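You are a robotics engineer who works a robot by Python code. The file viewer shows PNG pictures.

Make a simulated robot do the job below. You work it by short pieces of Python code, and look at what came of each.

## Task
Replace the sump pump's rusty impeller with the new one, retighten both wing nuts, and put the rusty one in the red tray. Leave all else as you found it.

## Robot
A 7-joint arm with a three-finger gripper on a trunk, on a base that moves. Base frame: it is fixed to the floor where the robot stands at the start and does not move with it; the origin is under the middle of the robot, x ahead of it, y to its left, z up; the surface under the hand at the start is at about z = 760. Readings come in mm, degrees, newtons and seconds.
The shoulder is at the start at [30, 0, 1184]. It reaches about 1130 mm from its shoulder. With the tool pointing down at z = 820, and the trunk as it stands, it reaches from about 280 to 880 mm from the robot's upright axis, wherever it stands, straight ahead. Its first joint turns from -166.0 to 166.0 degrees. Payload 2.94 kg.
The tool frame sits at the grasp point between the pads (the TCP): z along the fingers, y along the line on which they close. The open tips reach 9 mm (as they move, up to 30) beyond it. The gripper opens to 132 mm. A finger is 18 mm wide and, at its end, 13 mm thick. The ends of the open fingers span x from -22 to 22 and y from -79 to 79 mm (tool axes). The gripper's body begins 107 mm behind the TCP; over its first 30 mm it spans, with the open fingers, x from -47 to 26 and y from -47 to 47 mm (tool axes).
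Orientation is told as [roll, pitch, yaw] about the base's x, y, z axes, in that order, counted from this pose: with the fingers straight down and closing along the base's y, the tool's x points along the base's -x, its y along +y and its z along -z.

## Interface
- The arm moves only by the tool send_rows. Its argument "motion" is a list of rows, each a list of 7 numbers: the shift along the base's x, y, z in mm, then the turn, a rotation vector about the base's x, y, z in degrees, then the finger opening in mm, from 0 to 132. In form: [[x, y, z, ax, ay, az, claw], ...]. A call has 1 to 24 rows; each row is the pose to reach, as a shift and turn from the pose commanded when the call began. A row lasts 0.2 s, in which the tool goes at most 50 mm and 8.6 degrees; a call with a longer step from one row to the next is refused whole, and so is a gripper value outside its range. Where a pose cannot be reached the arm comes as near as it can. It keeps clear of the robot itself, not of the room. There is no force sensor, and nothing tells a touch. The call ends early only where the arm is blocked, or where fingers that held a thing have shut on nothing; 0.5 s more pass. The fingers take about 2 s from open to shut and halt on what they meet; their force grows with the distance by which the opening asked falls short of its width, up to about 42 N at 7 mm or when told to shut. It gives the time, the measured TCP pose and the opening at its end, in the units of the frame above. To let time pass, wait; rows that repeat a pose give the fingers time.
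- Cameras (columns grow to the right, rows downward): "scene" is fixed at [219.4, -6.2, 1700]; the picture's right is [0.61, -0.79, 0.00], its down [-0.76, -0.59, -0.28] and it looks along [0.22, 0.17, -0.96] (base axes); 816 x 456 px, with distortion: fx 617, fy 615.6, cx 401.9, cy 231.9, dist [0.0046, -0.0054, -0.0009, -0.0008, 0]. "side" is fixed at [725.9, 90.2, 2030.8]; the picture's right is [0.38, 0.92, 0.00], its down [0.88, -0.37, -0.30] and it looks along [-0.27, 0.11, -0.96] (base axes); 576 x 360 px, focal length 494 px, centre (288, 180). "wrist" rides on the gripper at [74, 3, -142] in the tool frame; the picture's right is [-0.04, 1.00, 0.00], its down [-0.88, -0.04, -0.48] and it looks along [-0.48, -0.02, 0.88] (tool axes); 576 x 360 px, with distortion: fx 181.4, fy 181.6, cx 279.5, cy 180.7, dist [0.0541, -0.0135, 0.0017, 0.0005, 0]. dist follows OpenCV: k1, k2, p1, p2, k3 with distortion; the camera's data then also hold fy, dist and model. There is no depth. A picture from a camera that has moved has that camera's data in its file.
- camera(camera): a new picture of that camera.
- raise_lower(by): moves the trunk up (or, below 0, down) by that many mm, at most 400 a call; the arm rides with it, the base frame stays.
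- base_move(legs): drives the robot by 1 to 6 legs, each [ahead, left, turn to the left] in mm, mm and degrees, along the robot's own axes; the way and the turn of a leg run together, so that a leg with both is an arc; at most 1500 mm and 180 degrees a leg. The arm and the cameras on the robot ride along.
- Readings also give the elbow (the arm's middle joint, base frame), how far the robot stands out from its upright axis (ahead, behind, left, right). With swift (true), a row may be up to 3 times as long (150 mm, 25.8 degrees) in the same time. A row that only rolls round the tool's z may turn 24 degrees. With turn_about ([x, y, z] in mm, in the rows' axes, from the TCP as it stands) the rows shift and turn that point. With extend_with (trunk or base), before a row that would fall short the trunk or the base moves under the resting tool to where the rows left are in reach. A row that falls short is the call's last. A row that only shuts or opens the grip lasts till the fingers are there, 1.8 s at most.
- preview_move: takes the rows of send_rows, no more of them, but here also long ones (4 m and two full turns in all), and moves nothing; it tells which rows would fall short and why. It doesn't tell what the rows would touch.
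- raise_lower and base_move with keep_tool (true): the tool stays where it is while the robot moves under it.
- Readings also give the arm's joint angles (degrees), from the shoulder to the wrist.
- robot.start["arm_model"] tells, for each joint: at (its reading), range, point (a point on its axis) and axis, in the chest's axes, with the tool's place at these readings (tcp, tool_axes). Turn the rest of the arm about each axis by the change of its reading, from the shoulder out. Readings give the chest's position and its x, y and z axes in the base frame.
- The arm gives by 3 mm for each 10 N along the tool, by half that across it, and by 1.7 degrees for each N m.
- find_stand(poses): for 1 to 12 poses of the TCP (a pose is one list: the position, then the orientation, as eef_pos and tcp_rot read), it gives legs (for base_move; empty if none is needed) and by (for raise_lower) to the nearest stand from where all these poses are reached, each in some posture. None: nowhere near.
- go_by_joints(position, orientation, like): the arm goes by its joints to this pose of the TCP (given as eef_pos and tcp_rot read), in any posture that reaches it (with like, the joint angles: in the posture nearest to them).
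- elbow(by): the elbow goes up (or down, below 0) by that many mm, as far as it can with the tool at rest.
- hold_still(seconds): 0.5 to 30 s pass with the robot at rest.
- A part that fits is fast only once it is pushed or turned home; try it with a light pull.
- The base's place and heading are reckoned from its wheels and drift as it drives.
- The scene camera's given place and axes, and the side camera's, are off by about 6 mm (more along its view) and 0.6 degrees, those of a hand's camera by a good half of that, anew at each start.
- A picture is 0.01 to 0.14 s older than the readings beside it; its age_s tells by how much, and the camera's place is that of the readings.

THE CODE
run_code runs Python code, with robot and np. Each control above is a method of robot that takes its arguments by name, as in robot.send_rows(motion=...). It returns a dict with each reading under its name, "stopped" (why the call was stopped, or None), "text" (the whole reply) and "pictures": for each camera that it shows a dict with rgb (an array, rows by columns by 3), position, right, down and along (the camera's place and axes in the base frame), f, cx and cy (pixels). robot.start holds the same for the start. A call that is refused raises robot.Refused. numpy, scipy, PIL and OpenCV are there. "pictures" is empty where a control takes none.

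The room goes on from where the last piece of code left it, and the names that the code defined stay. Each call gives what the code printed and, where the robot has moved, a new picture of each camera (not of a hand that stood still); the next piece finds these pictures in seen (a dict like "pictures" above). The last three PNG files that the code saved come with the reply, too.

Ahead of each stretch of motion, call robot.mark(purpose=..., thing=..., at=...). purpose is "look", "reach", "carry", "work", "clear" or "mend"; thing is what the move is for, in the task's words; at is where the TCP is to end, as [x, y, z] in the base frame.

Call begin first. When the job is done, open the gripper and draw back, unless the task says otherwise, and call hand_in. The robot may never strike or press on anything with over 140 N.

Request:
begin()

```text
The code runs in /workdir/runs/start0.
time_s: 0.0
eef_pos: [439.0, 238.0, 1124.6]
tcp_rot: [-0.2, 0.1, 0.0]
opening: 132.3
joint angles: [-30.1, -0.1, 18.6, 107.7, 0.0, 53.7, 30.1]
elbow: [127.2, 53.4, 1606.3]
trunk travel left (down, up): [-248.0, 292.0]
robot x, y, heading: [1.0, -1.8, -0.3]
stands out: [503.0, 270.0, 326.0, 270.0]
chest position: [4.3, 3.7, 1183.4]
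chest axes: [[1.0, 0.0, -0.0031], [0.0, 1.0, -0.0025], [0.0031, 0.0025, 1.0]]
at 0 s; pictures: scene, wrist, side
```

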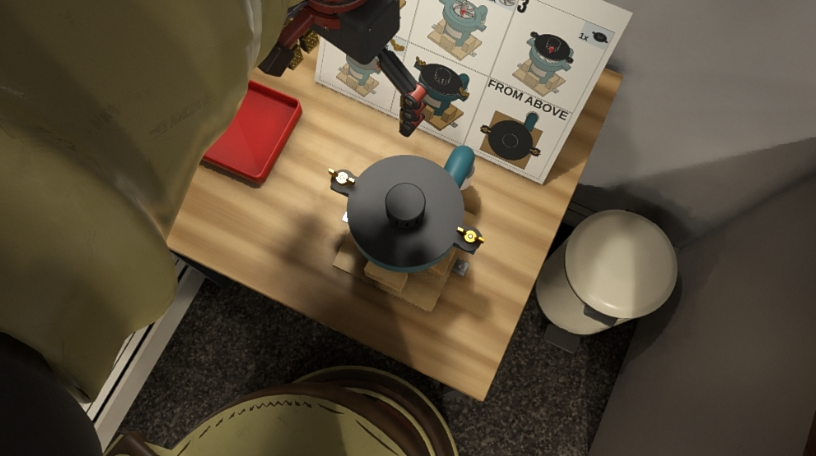

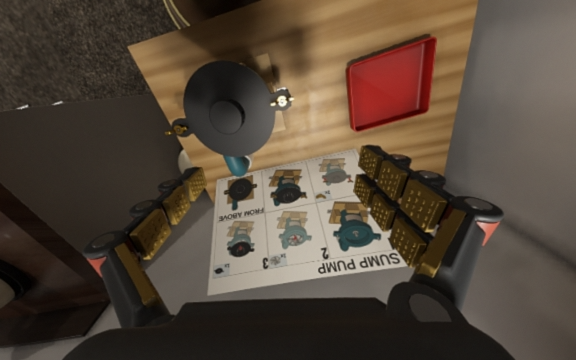

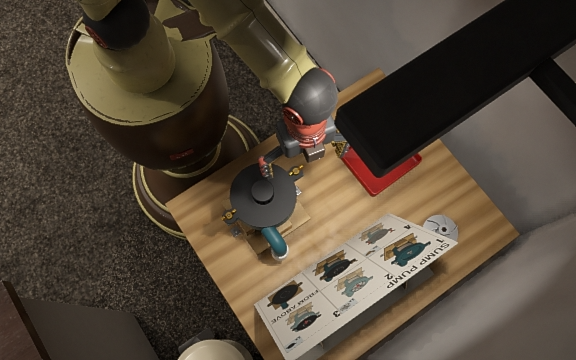

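```python
from PIL import Image
import cv2
print(robot.start.keys())
print(robot.start['arm_model'])
P=robot.start['pictures']
for k,v in P.items():
    print(k,{a:b for a,b in v.items() if a!='rgb'})
def crop(p,box,s,name):
    im=Image.fromarray(p['rgb']).crop(box)
    im=im.resize((int(im.width*s),int(im.height*s)),Image.LANCZOS); im.save(name)
crop(P['scene'],(300,0,640,200),4,'a.png')
crop(P['scene'],(310,130,510,330),5,'b.png')
crop(P['side'],(230,180,490,360),5,'c.png')
```

```text
dict_keys(['stopped', 'text', 'time_s', 'eef_pos', 'tcp_rot', 'opening', 'joint angles', 'elbow', 'trunk travel left (down, up)', 'robot x, y, heading', 'stands out', 'chest position', 'chest axes', 'pictures', 'arm_model'])
{'at': [-30.13, -0.13, 18.63, 107.7, 0.01, 53.65, 30.12], 'range': [[-164.0, 164.0], [-84.0, 118.0], [-26.0, 95.0], [2.0, 147.0], [-164.0, 164.0], [-115.0, 115.0], [-172.0, 172.0]], 'point': [[26.9, -2.5, -176.8], [26.3, -2.9, 1.2], [25.2, -3.7, 224.7], [120.0, 51.2, 424.0], [233.6, 117.1, 380.1], [430.0, 231.3, 215.2], [430.4, 231.5, 145.2]], 'axis': [[0.0031, 0.0025, -1.0], [-0.502, 0.8649, 0.0006], [-0.502, 0.8649, 0.0006], [-0.502, 0.8649, 0.0006], [0.6997, 0.4065, -0.5874], [-0.5019, 0.8649, 0.0008], [0.0052, 0.0039, -1.0]], 'slides': [False, False, False, False, False, False, False], 'tcp': [431.4, 232.3, -52.8], 'tool_axes': [[-1.0, 0.0, -0.0052], [0.0, 1.0, 0.0039], [0.0052, 0.0039, -1.0]]}
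scene {'position': array([ 219.4,   -6.2, 1700. ]), 'right': array([ 0.6111, -0.7915,  0.    ]), 'down': array([-0.7604, -0.5871, -0.2777]), 'along': array([ 0.2198,  0.1697, -0.9607]), 'f': 617.0, 'cx': 401.9, 'cy': 231.9, 'fy': 615.6, 'dist': array([ 0.0046, -0.0054, -0.0009, -0.0008,  0.    ]), 'model': 'radial', 'age_s': 0.062}
wrist {'position': array([ 364.3,  240.6, 1267.9]), 'right': array([ 0.0431,  0.9991, -0.0017]), 'down': array([ 0.8798, -0.0372,  0.474 ]), 'along': array([ 0.4735, -0.0219, -0.8806]), 'f': 181.4, 'cx': 279.5, 'cy': 180.7, 'fy': 181.6, 'dist': array([ 0.0541, -0.0135,  0.0017,  0.0005,  0.    ]), 'model': 'radial', 'age_s': 0.028}
side {'position': array([ 725.9,   90.2, 2030.8]), 'right': array([0.383 , 0.9238, 0.    ]), 'down': array([ 0.8826, -0.3659, -0.2952]), 'along': array([-0.2727,  0.113 , -0.9554]), 'f': 494.5, 'cx': 288.0, 'cy': 180.0, 'age_s': 0.09}
at 0 s; pictures: a.png, b.png, c.png
```

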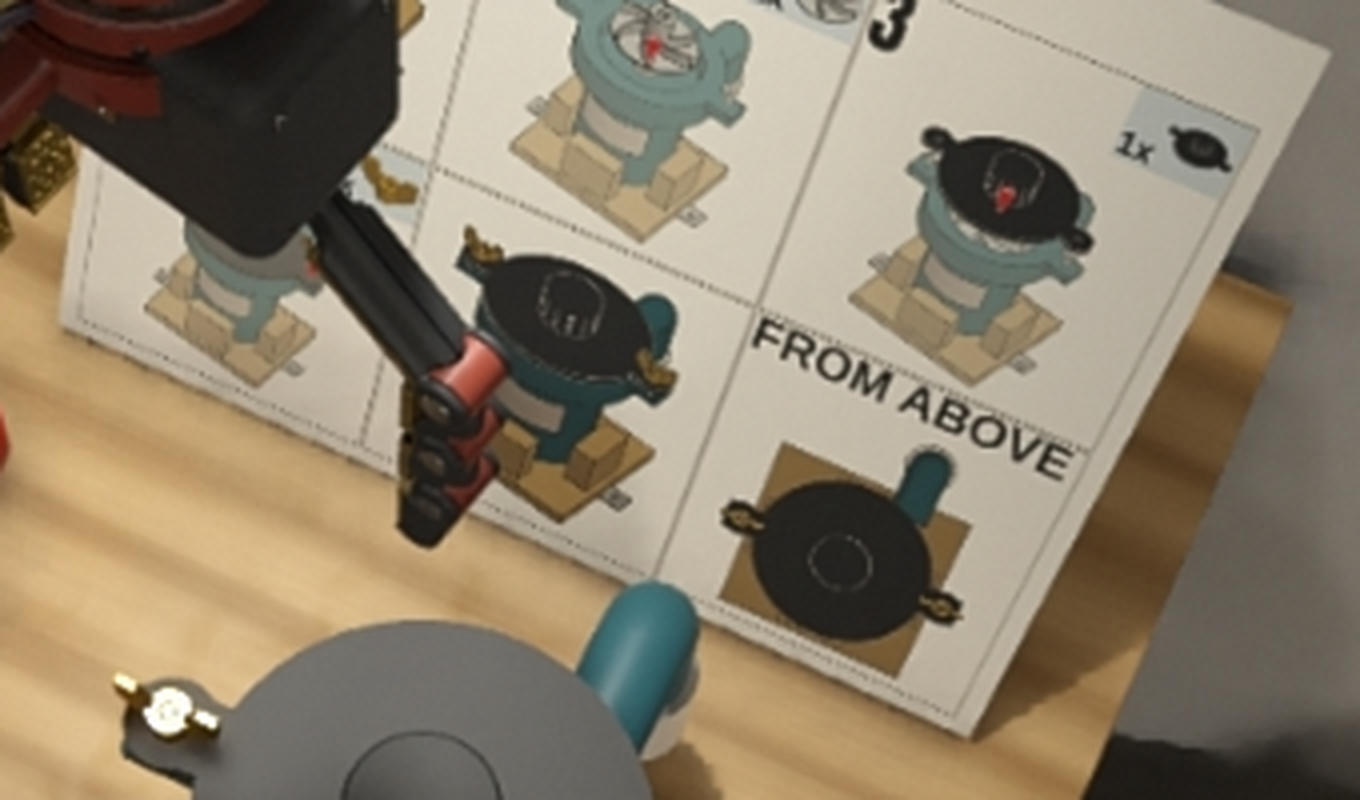

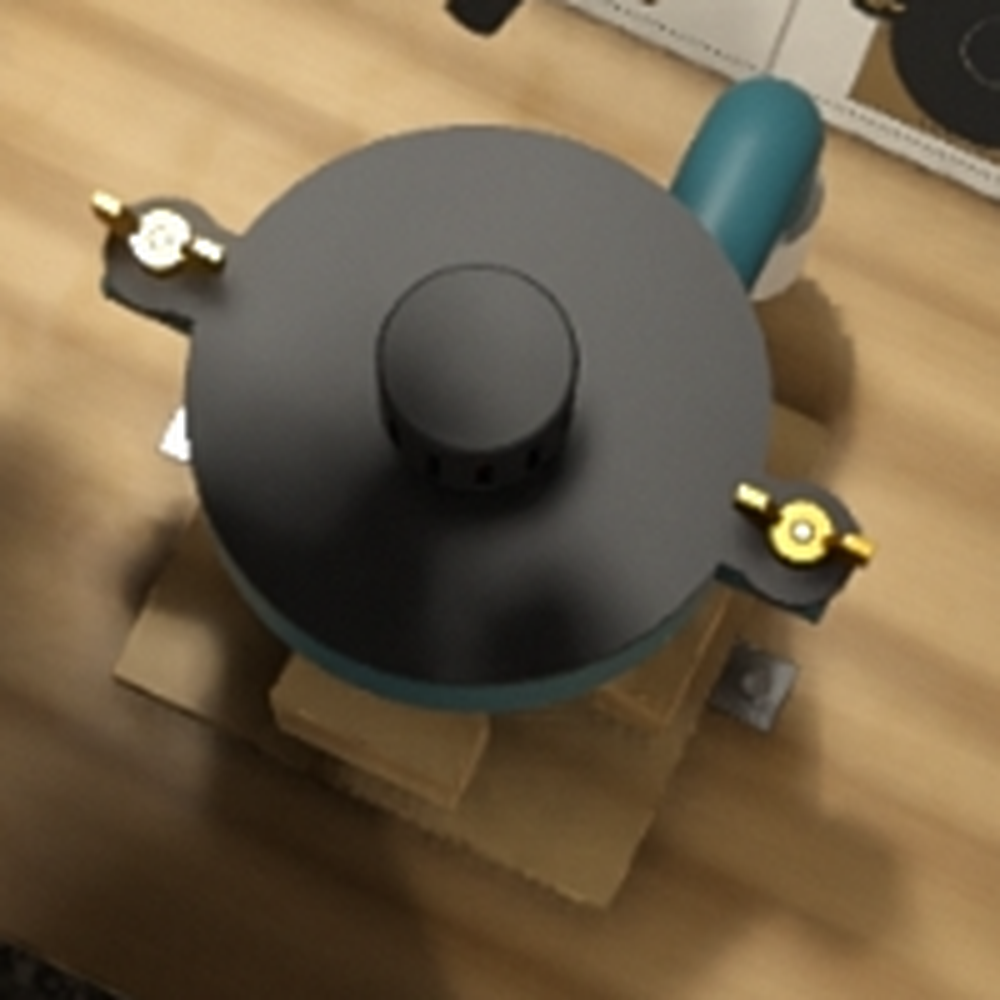

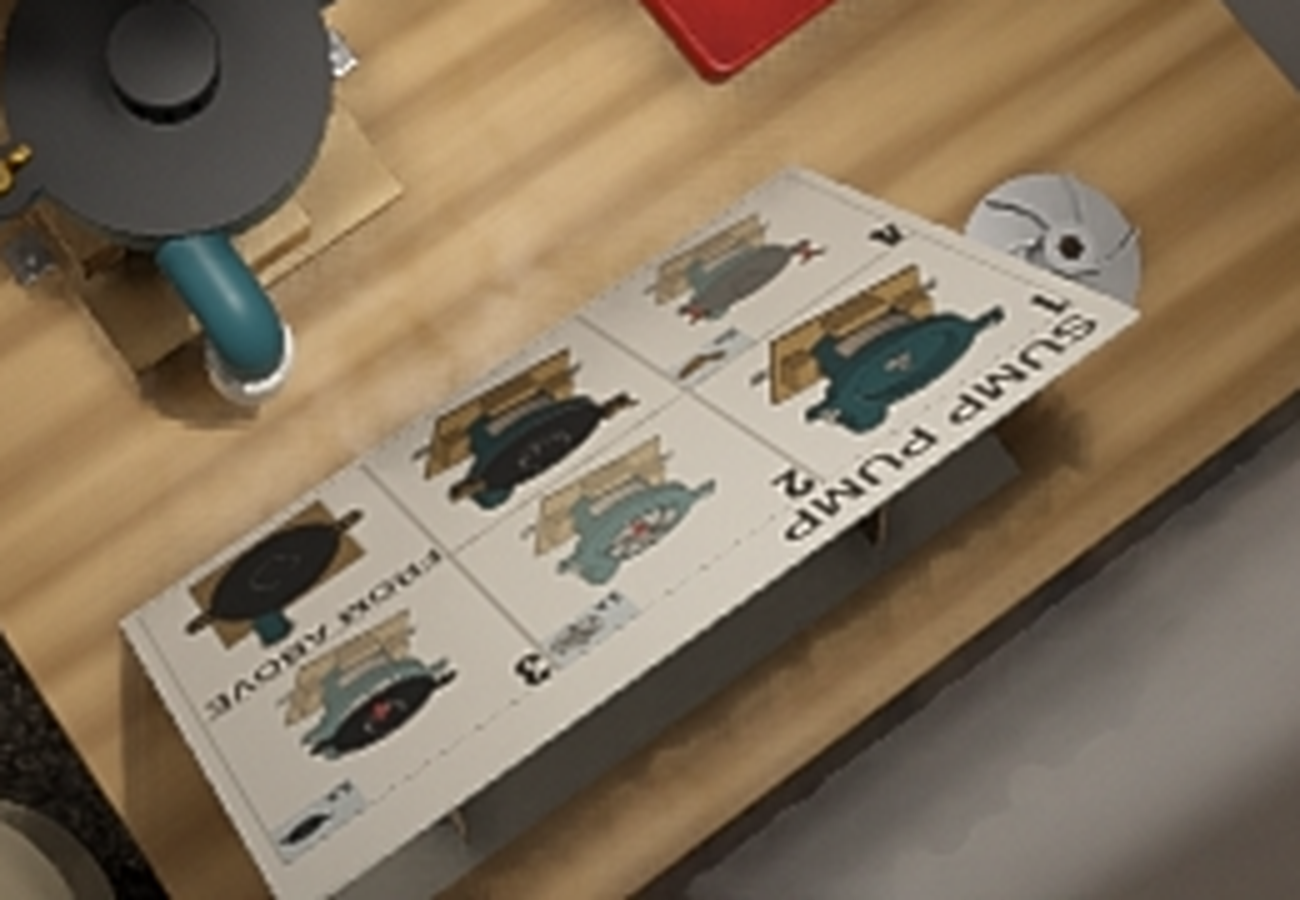

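```python
def Kd(p):
    K=np.array([[p['f'],0,p['cx']],[0,p.get('fy',p['f']),p['cy']],[0,0,1.]])
    d=np.array(p.get('dist',np.zeros(5)),float)
    return K,d
def Rc(p): return np.array([p['right'],p['down'],p['along']],float)
def ray(p,uv):
    K,d=Kd(p)
    n=cv2.undistortPointsIter(np.array([[uv]],float),K,d,None,None,(cv2.TERM_CRITERIA_COUNT|cv2.TERM_CRITERIA_EPS,100,1e-9))[0,0]
    v=Rc(p).T@np.array([n[0],n[1],1.]); return np.array(p['position'],float),v/np.linalg.norm(v)
def onz(p,uv,z):
    o,v=ray(p,uv); return o+v*(z-o[2])/v[2]
def proj(p,X):
    K,d=Kd(p); X=np.atleast_2d(np.array(X,float))
    c=(X-np.array(p['position']))@Rc(p).T
    return cv2.projectPoints(c,np.zeros(3),np.zeros(3),K,d)[0][:,0]
def tri(obs):
    A=np.zeros((3,3));b=np.zeros(3)
    rs=[ray(p,uv) for p,uv in obs]
    for o,v in rs:
        M=np.eye(3)-np.outer(v,v);A+=M;b+=M@o
    X=np.linalg.solve(A,b)
    return X.round(1),[round(float(np.linalg.norm(np.cross(X-o,v))),1) for o,v in rs]
im=Image.fromarray(P['wrist']['rgb']).crop((190,135,420,305)).rotate(180);im.resize((im.width*6,im.height*6),Image.LANCZOS).save('a.png')
crop(P['wrist'],(150,40,320,190),7,'b.png')
crop(P['side'],(210,140,330,270),8,'c.png')
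```

```text
at 0 s; pictures: a.png, b.png, c.png
```

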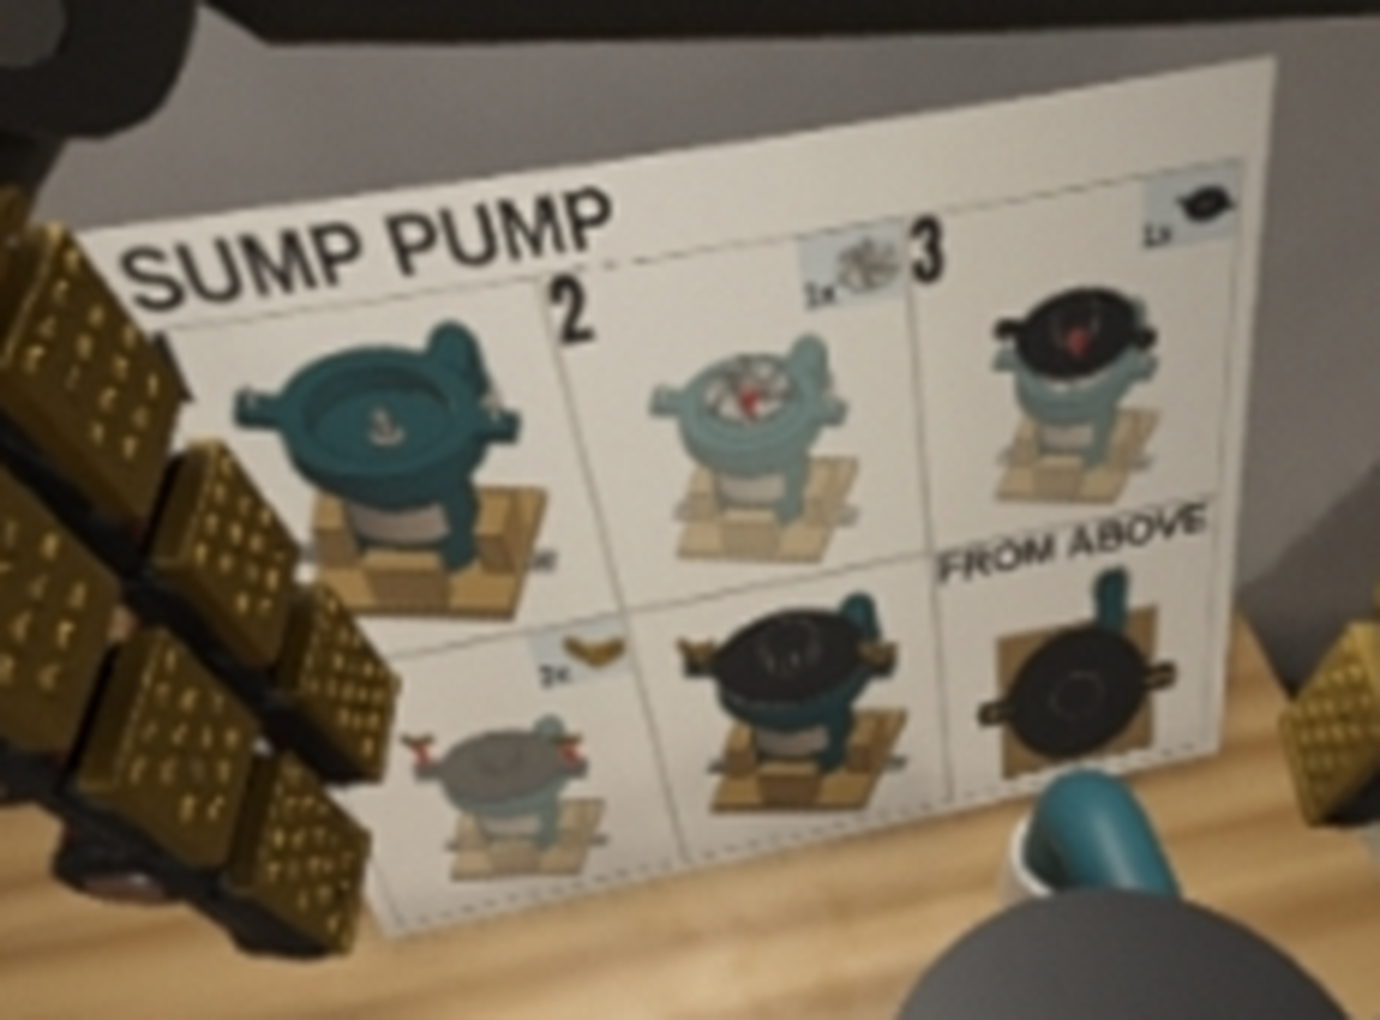

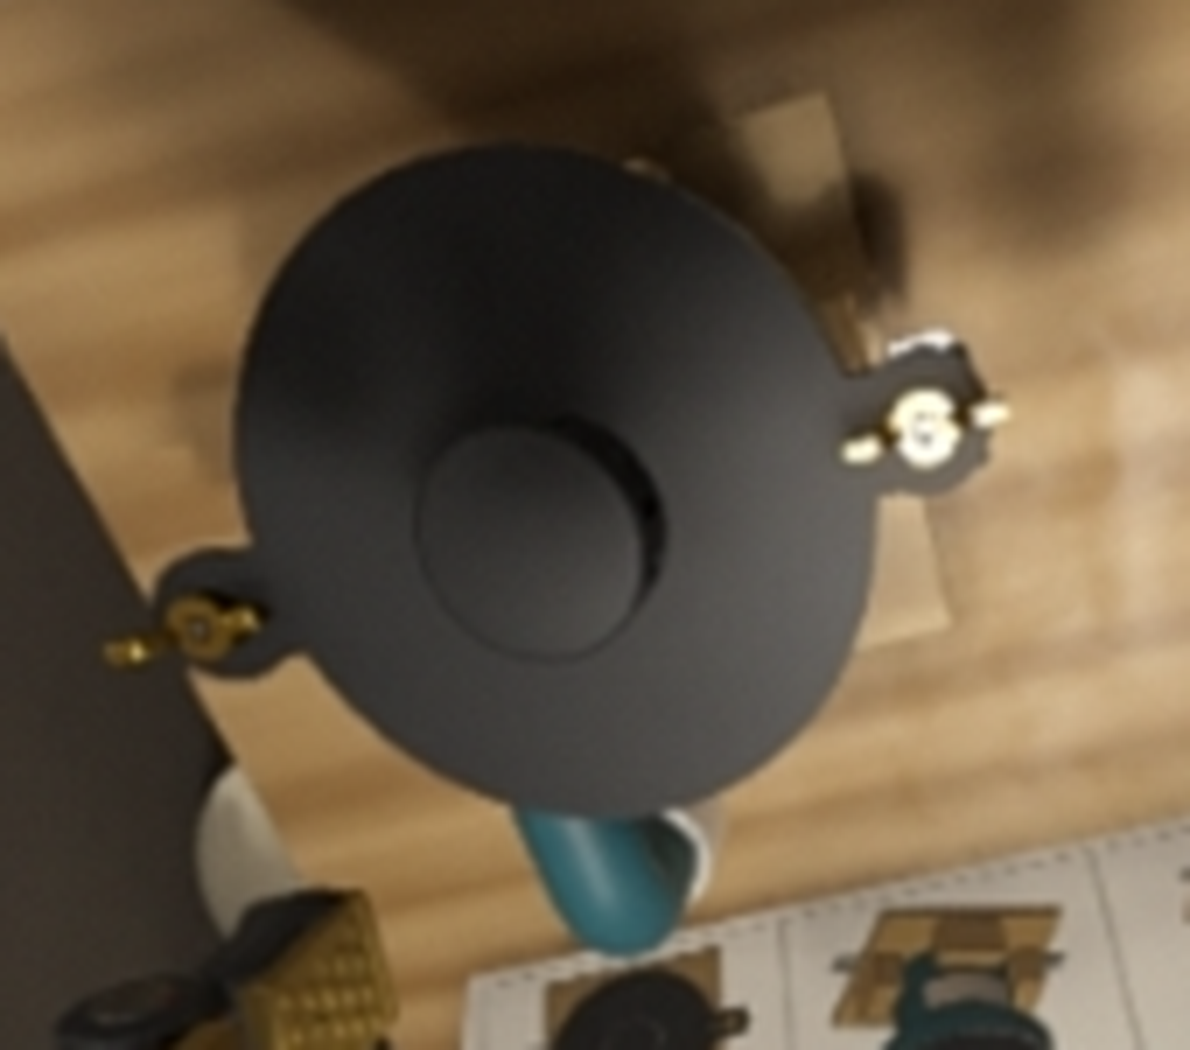

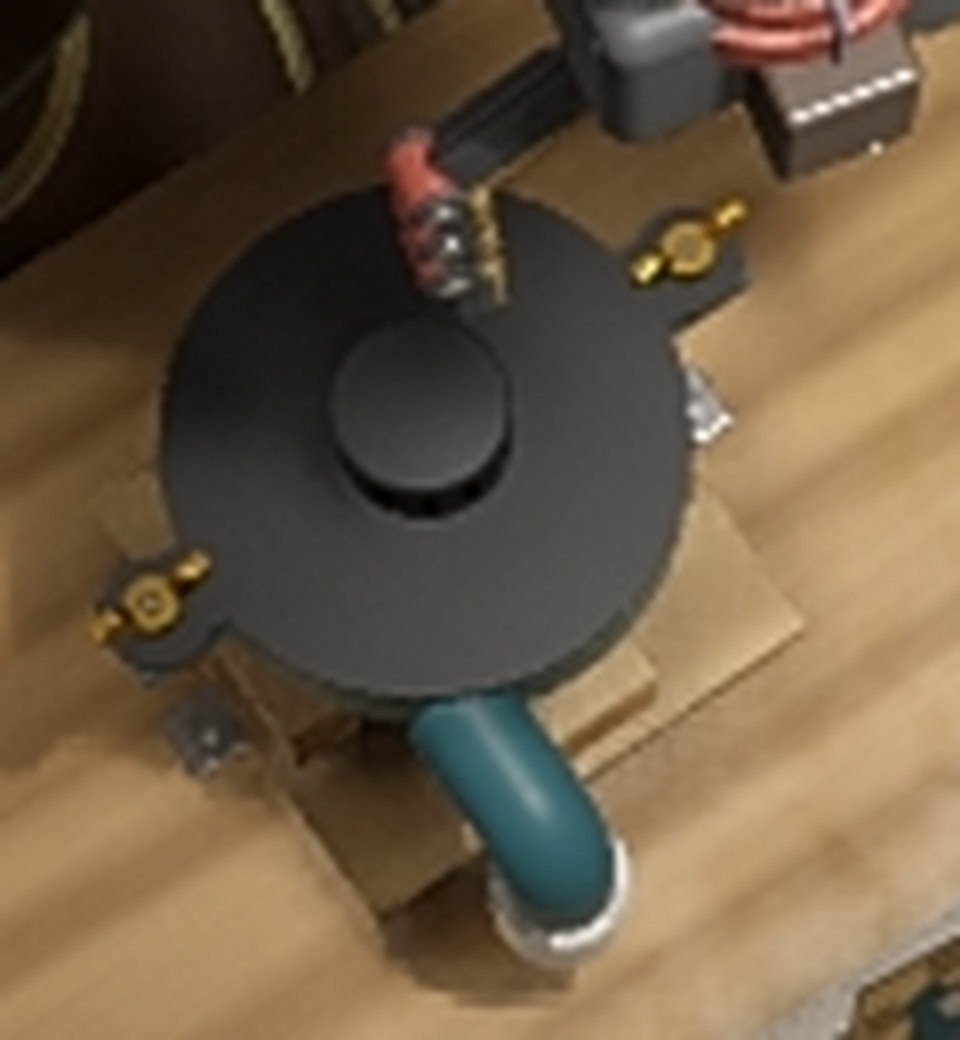

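```python
def U(x0,y0,s): return lambda X,Y:(x0+X/s-0.5,y0+Y/s-0.5)
sc=U(310,130,5);wr=U(150,40,7);sd=U(210,140,8)
S,W,D=P['scene'],P['wrist'],P['side']
pts={'nutL':[(160,238),(925,428),(688,248)],'nutR':[(802,531),(198,629),(152,603)],
'knob':[(478,358),(531,541),(421,402)],
'Lout':[(106,205),(991,412),(735,211)],'Lin':[(208,250),(858,450),(646,270)],
'Rin':[(751,496),(243,620),(194,566)],'Rout':[(858,547),(123,651),(104,627)]}
for k,(a,b,c) in pts.items():
    print(k,tri([(S,sc(*a)),(W,wr(*b)),(D,sd(*c))]),tri([(S,sc(*a)),(D,sd(*c))]),tri([(S,sc(*a)),(W,wr(*b))]))
print('board corner',tri([(W,wr(950,625)),(D,sd(803,625))]), tri([(W,wr(825,92)),(S,sc(115,672))]))
print('table corner',tri([(S,(484,400)),(W,(128,46)),(D,(165,203))]))
sd2=U(230,180,5)
print('imp',onz(D,sd2(1071,246),780),onz(D,sd2(1071,246),760),onz(D,sd2(965,232),765),onz(D,sd2(1141,270),765))
print('sheet bl',onz(D,sd2(790,167),760),'br',onz(D,sd2(122,625),760), onz(S,(543,184),760),onz(S,(315,81),760))
print('sheet tr',tri([(S,(632,13)),(W,(207,295))]))
for uv in [(346,68),(436,36),(429,111),(352,132)]: print('tray',onz(W,uv,780))
for uv in [(378,68),(519,236),(165,203)]: print('table',onz(D,uv,760))
```

```text
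nutL (array([398.5, 241.6, 937.1]), [7.5, 7.1, 3.0]) (array([402.4, 239.8, 943.4]), [4.0, 4.0]) (array([397.3, 239.2, 942.4]), [7.1, 7.1])
nutR (array([437.3,  59.1, 939.7]), [5.9, 6.7, 4.7]) (array([440.8,  59.7, 943.1]), [3.9, 3.9]) (array([436.4,  56.7, 940.1]), [5.8, 5.8])
knob (array([417.4, 150.3, 957.3]), [7.5, 7.4, 4.2]) (array([421.5, 149.7, 963.6]), [4.4, 4.4]) (array([416.9, 148.1, 957.7]), [7.1, 7.1])
Lout (array([395.3, 257. , 943.7]), [7.8, 7.2, 3.6]) (array([399.3, 255.3, 949.5]), [4.5, 4.5]) (array([393.9, 253.8, 950.9]), [7.2, 7.2])
Lin (array([401.9, 226.5, 944.7]), [7.0, 7.1, 3.4]) (array([405.8, 225.4, 950.3]), [3.8, 3.8]) (array([400.4, 224. , 950.7]), [6.7, 6.7])
Rin (array([434.2,  74.2, 947.1]), [6.3, 6.8, 4.3]) (array([437.8,  74.5, 952. ]), [3.9, 3.9]) (array([433.6,  71.9, 947. ]), [6.2, 6.2])
Rout (array([440.4,  44.4, 948.2]), [5.5, 6.9, 4.9]) (array([444. ,  45.2, 950.4]), [3.7, 3.7]) (array([439.1,  42.2, 949.3]), [5.6, 5.6])
board corner (array([478.7, 252.9, 751.9]), [2.2, 2.2]) (array([316.7, 211.2, 793.7]), [8.3, 8.3])
table corner (array([296.5, -87.5, 768.8]), [8.4, 10.0, 4.8])
imp [643.07945544 557.54590537 780.        ] [641.75517427 565.01865729 760.        ] [614.35918244 515.61422379 765.        ] [667.21436683 590.7548938  765.        ]
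sheet bl [547.45539549 448.01239954 760.        ] br [630.99699101  37.34718428 760.        ] [638.49953333  28.1445772  760.        ] [556.359471   441.04094859 760.        ]
sheet tr (array([ 784.1,   58.6, 1020.2]), [1.1, 1.1])
tray [345.07649405 390.33056636 780.        ]
tray [300.17079251 566.31454834 780.        ]
tray [447.23750222 603.97740928 780.        ]
tray [488.72015236 426.04195272 780.        ]
table [149.67548243 610.80663271 760.        ]
table [733.82261031 736.76915357 760.        ]
table [297.22357852 -85.25043919 760.        ]
at 0 s; pictures: none, as the robot has not moved
```

```python
from scipy.spatial.transform import Rotation as Ro
import copy
print(onz(S,sc(155,575),762),onz(W,wr(880,235),762),onz(S,sc(850,900),762), onz(W,wr(200,410),762))
crop(P['wrist'],(330,130,520,320),6,'a.png')
crop(P['wrist'],(70,150,220,330),6,'b.png')
crop(P['side'],(0,0,576,360),2.5,'c.png')
print(robot.find_stand(poses=[[400,241,960,0,0,-78],[438,59,960,0,0,-78],[642,562,800,0,0,12],[395,497,810,0,0,12],[642,562,1000,0,0,12]]))
r=robot.preview_move(motion=[[-39,3,-100,0,0,-78,40],[-39,3,-160,0,0,-78,40]]);print(r['text'])
```

```text
[358.62121437 223.28072076 762.        ] [346.04240494 230.29454625 762.        ] [408.55307133  -9.91261567 762.        ] [390.8697827 -15.5024007 762.       ]
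{'stopped': None, 'text': 'legs: [[75.0, 150.0, 0.0]]\nby: 100.0', 'legs': [[75.0, 150.0, 0.0]], 'by': 100.0, 'pictures': {}}
every row is in reach
at 0 s; pictures: scene, wrist, side, a.png, b.png, c.png
```

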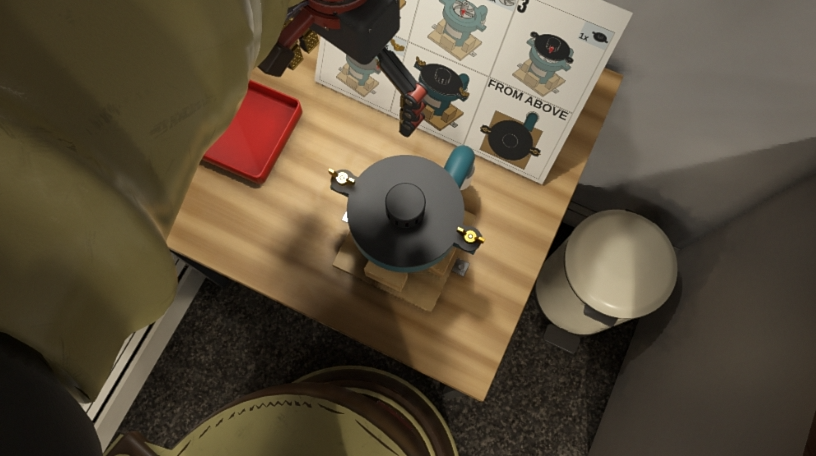

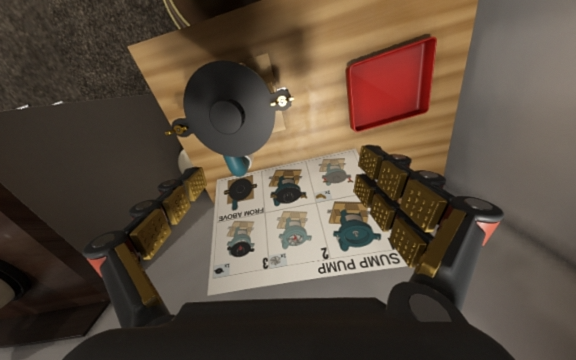

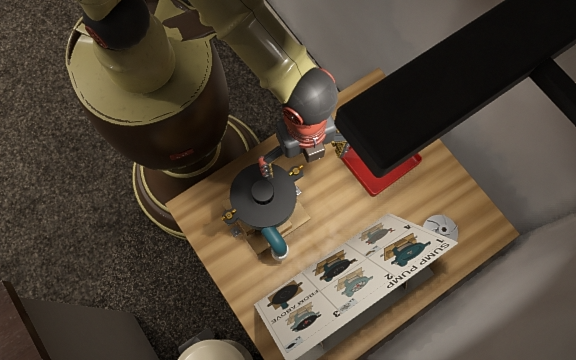

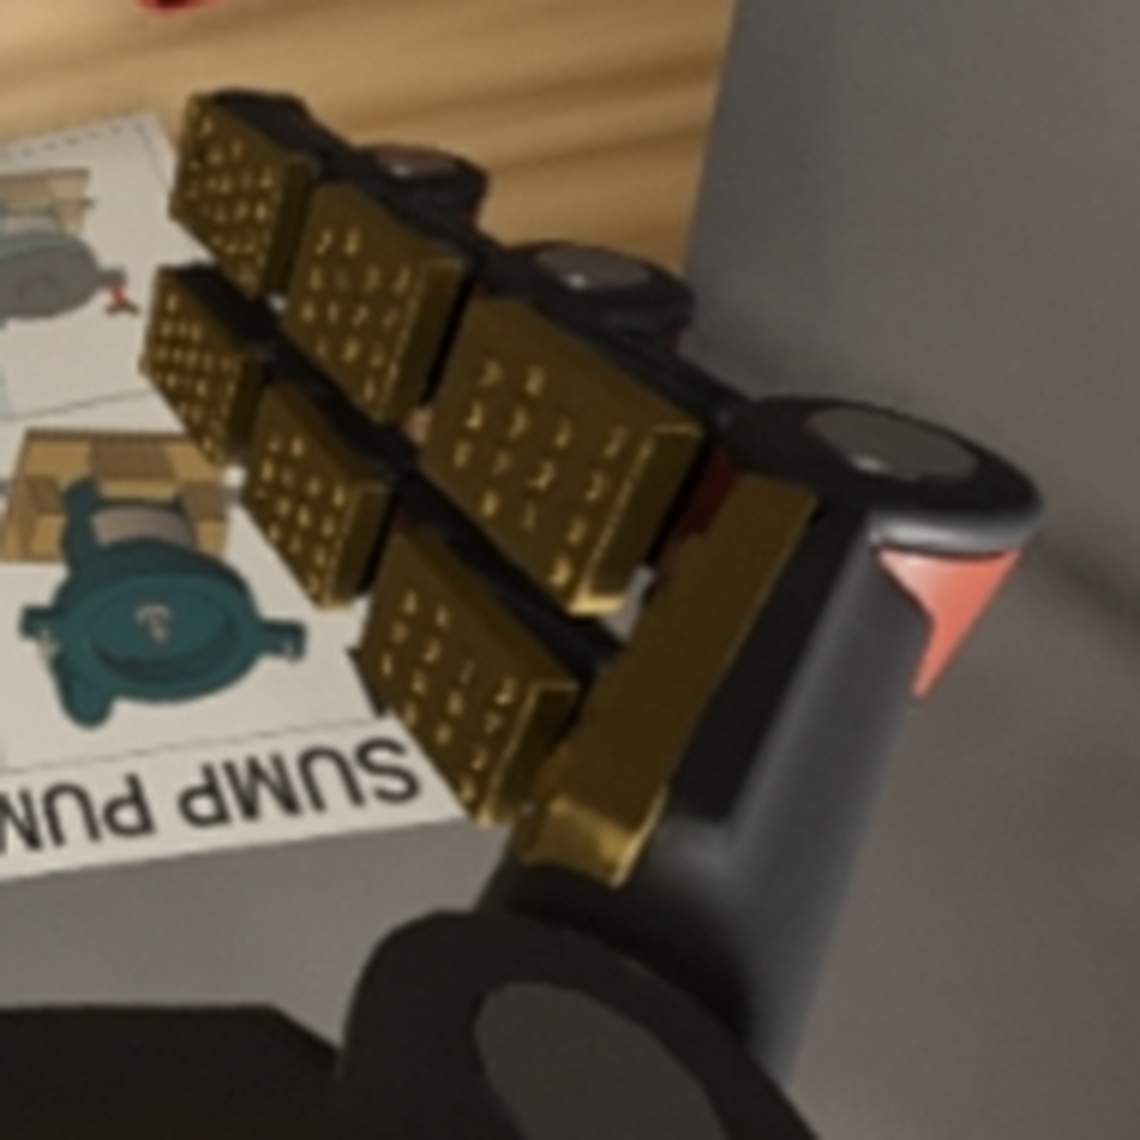

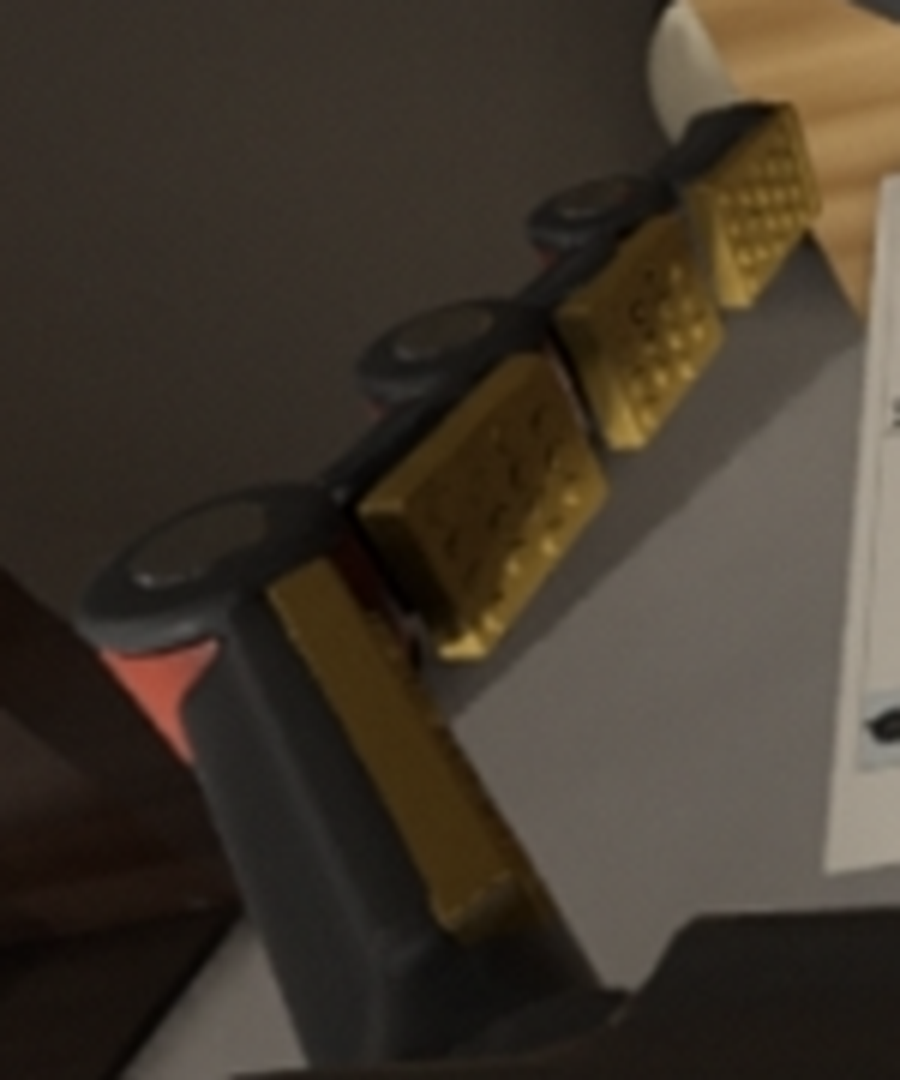

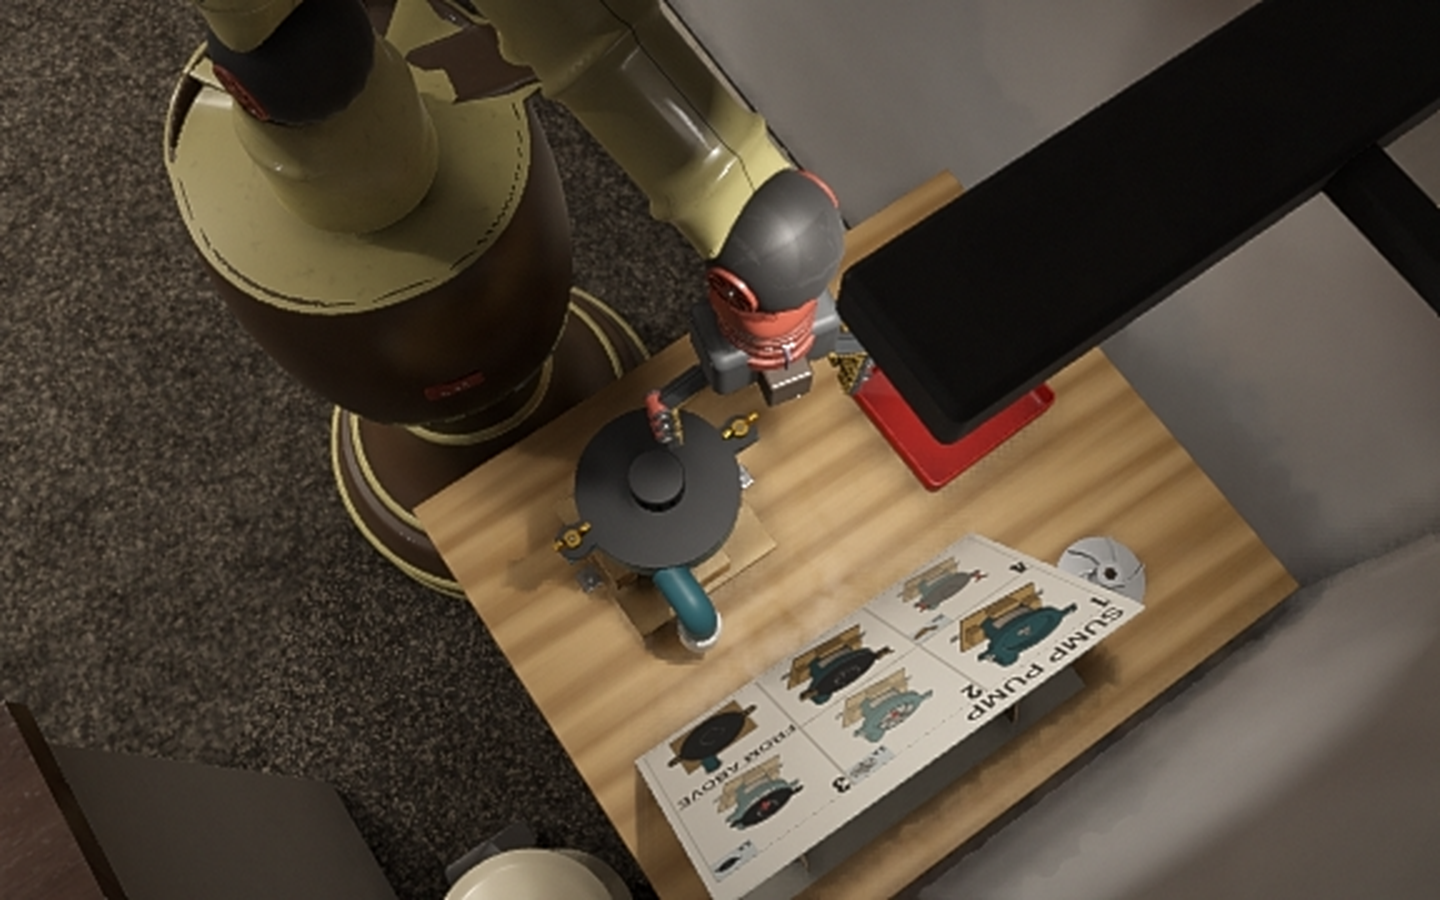

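```python
R0=np.diag([-1.,1,-1])
def Rt(rpy): return Ro.from_euler('xyz',rpy,degrees=True).as_matrix()@R0
CMD={'p':np.array([439.0,238.0,1124.6]),'yaw':0.0,'g':132.}
LOG=[]
def rec(r,tag=''):
    e={'tag':tag,'cmd':copy.deepcopy(CMD),'pos':np.array(r['eef_pos']),'rot':np.array(r['tcp_rot']),'open':r['opening'],'q':r['joint angles'],'pics':r['pictures'],'r':r}
    LOG.append(e)
    print(len(LOG)-1,tag,'t',r['time_s'],'cmd',CMD['p'].round(1),round(CMD['yaw'],1),CMD['g'],'| pos',r['eef_pos'],r['tcp_rot'],'open',r['opening'],'q',r['joint angles'],'stop',r['stopped'])
    return e
def send(abs_rows,tag='',**kw):
    # abs_rows: [x,y,z,yaw,g]
    m=[[float(a[0]-CMD['p'][0]),float(a[1]-CMD['p'][1]),float(a[2]-CMD['p'][2]),0,0,float(a[3]-CMD['yaw']),float(a[4])] for a in abs_rows]
    r=robot.send_rows(motion=m,**kw)
    a=abs_rows[-1];CMD['p']=np.array(a[:3],float);CMD['yaw']=float(a[3]);CMD['g']=float(a[4])
    e=rec(r,tag)
    if r['stopped']: print(r['text'])
    return e
def cur(): return np.array([*CMD['p'],CMD['yaw'],CMD['g']])
def path(wps,v=40.,w=8.2,start=None):
    a=cur() if start is None else np.array(start,float); rows=[]
    for b in wps:
        vv=b[5] if len(b)>5 else v
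        b=np.array(b[:5],float)
        n=int(max(1,np.ceil(np.linalg.norm(b[:3]-a[:3])/vv),np.ceil(abs(b[3]-a[3])/w)))
        rows+= [a+(b-a)*(i+1)/n for i in range(n)]; a=b
    return rows
def prev(abs_rows):
    m=[[float(a[0]-CMD['p'][0]),float(a[1]-CMD['p'][1]),float(a[2]-CMD['p'][2]),0,0,float(a[3]-CMD['yaw']),float(a[4])] for a in abs_rows]
    print(robot.preview_move(motion=m)['text'])
prev([[600,560,1000,12,40],[642,562,900,12,40],[642,562,795,12,40]])
prev([[285,331,1000,12,40],[285,331,810,12,40]])
robot.mark(purpose='reach',thing='left wing nut',at=[399,241,962])
e=send(path([[399,241,1020,-78,36]]),'above L')
print(e['r']['text'], e['pics'].keys())
```

```text
every row is in reach
every row is in reach
0 above L t 2.5 cmd [ 399.  241. 1020.] -78.0 36.0 | pos [398.7, 242.1, 1020.0] [-0.3, 0.1, -78.1] open 35.9 q [-33.1, 1.1, 26.3, 113.7, 0.2, 38.7, 111.0] stop None
time_s: 2.5
eef_pos: [398.7, 242.1, 1020.0]
tcp_rot: [-0.3, 0.1, -78.1]
opening: 35.9
joint angles: [-33.1, 1.1, 26.3, 113.7, 0.2, 38.7, 111.0]
elbow: [151.0, 80.2, 1586.0]
joints allow a turn about the tool's z of: [60.0, -280.0]
trunk travel left (down, up): [-248.0, 292.0]
robot x, y, heading: [1.0, -1.8, -0.3]
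stands out: [465.0, 270.0, 337.0, 270.0]
chest position: [4.4, 4.1, 1183.4]
chest axes: [[1.0, 0.0, -0.0032], [0.0, 1.0, -0.0028], [0.0032, 0.0028, 1.0]] dict_keys([])
at 2 s; pictures: scene, wrist, side
```

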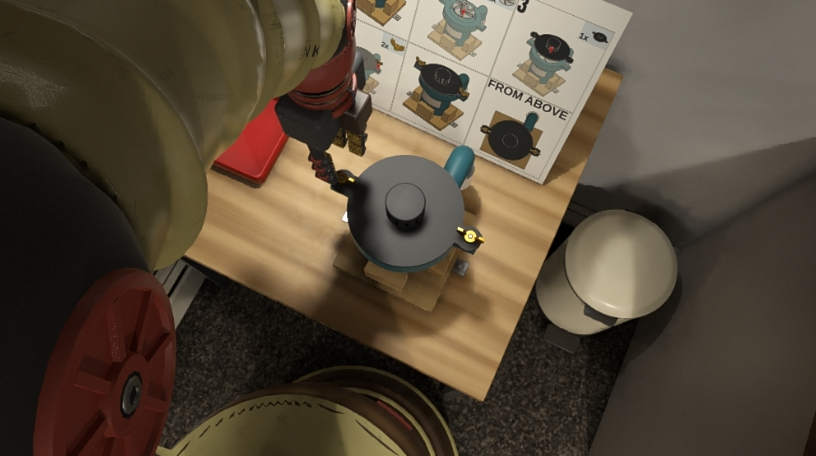

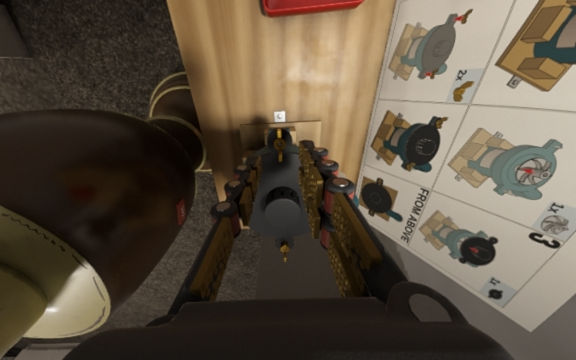

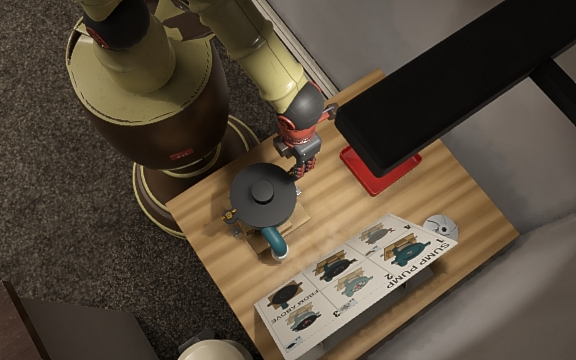

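```python
V=[]  # views
def grab(cam='wrist',n=4):
    ps=[robot.camera(camera=cam) for i in range(n)]
    p=dict(ps[-1]['pictures'][cam])
    p['rgb']=np.mean([q['pictures'][cam]['rgb'].astype(float) for q in ps],0).round().astype(np.uint8)
    p['pos']=LOG[-1]['pos'];p['rot']=LOG[-1]['rot'];p['open']=LOG[-1]['open'];p['cmd']=cur()
    return p
r=robot.camera(camera='wrist');print(r['text'],r.keys())
W1=grab(n=1);S1=grab('scene',1)
print({a:b for a,b in W1.items() if a!='rgb'})
def cropg(p,box,s,name,gam=0.65,marks=None):
    a=(255*(p['rgb']/255.)**gam).astype(np.uint8)
    im=Image.fromarray(a).crop(box); im=np.array(im.resize((int(im.width*s),int(im.height*s)),Image.BICUBIC))
    if marks is not None:
        for uv in marks:
            cv2.circle(im,(int(round((uv[0]+0.5-box[0])*s)),int(round((uv[1]+0.5-box[1])*s))),2,(0,255,0),-1)
    if name: Image.fromarray(im).save(name)
    return im
cropg(W1,(220,100,350,200),10,'a.png')
cropg(W1,(220,175,350,275),10,'b.png')
cropg(S1,(290,110,390,210),10,'c.png')
```

```text
taken dict_keys(['stopped', 'text', 'taken', 'pictures'])
{'position': array([ 386.6,  314.5, 1163.7]), 'right': array([ 0.9865,  0.164 , -0.0022]), 'down': array([ 0.1453, -0.8675,  0.4757]), 'along': array([ 0.0761, -0.4696, -0.8796]), 'f': 181.4, 'cx': 279.5, 'cy': 180.7, 'fy': 181.6, 'dist': array([ 0.0541, -0.0135,  0.0017,  0.0005,  0.    ]), 'model': 'radial', 'age_s': 0.027, 'pos': array([ 398.7,  242.1, 1020. ]), 'rot': array([ -0.3,   0.1, -78.1]), 'open': 35.9, 'cmd': array([ 399.,  241., 1020.,  -78.,   36.])}
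at 2 s; pictures: a.png, b.png, c.png
```

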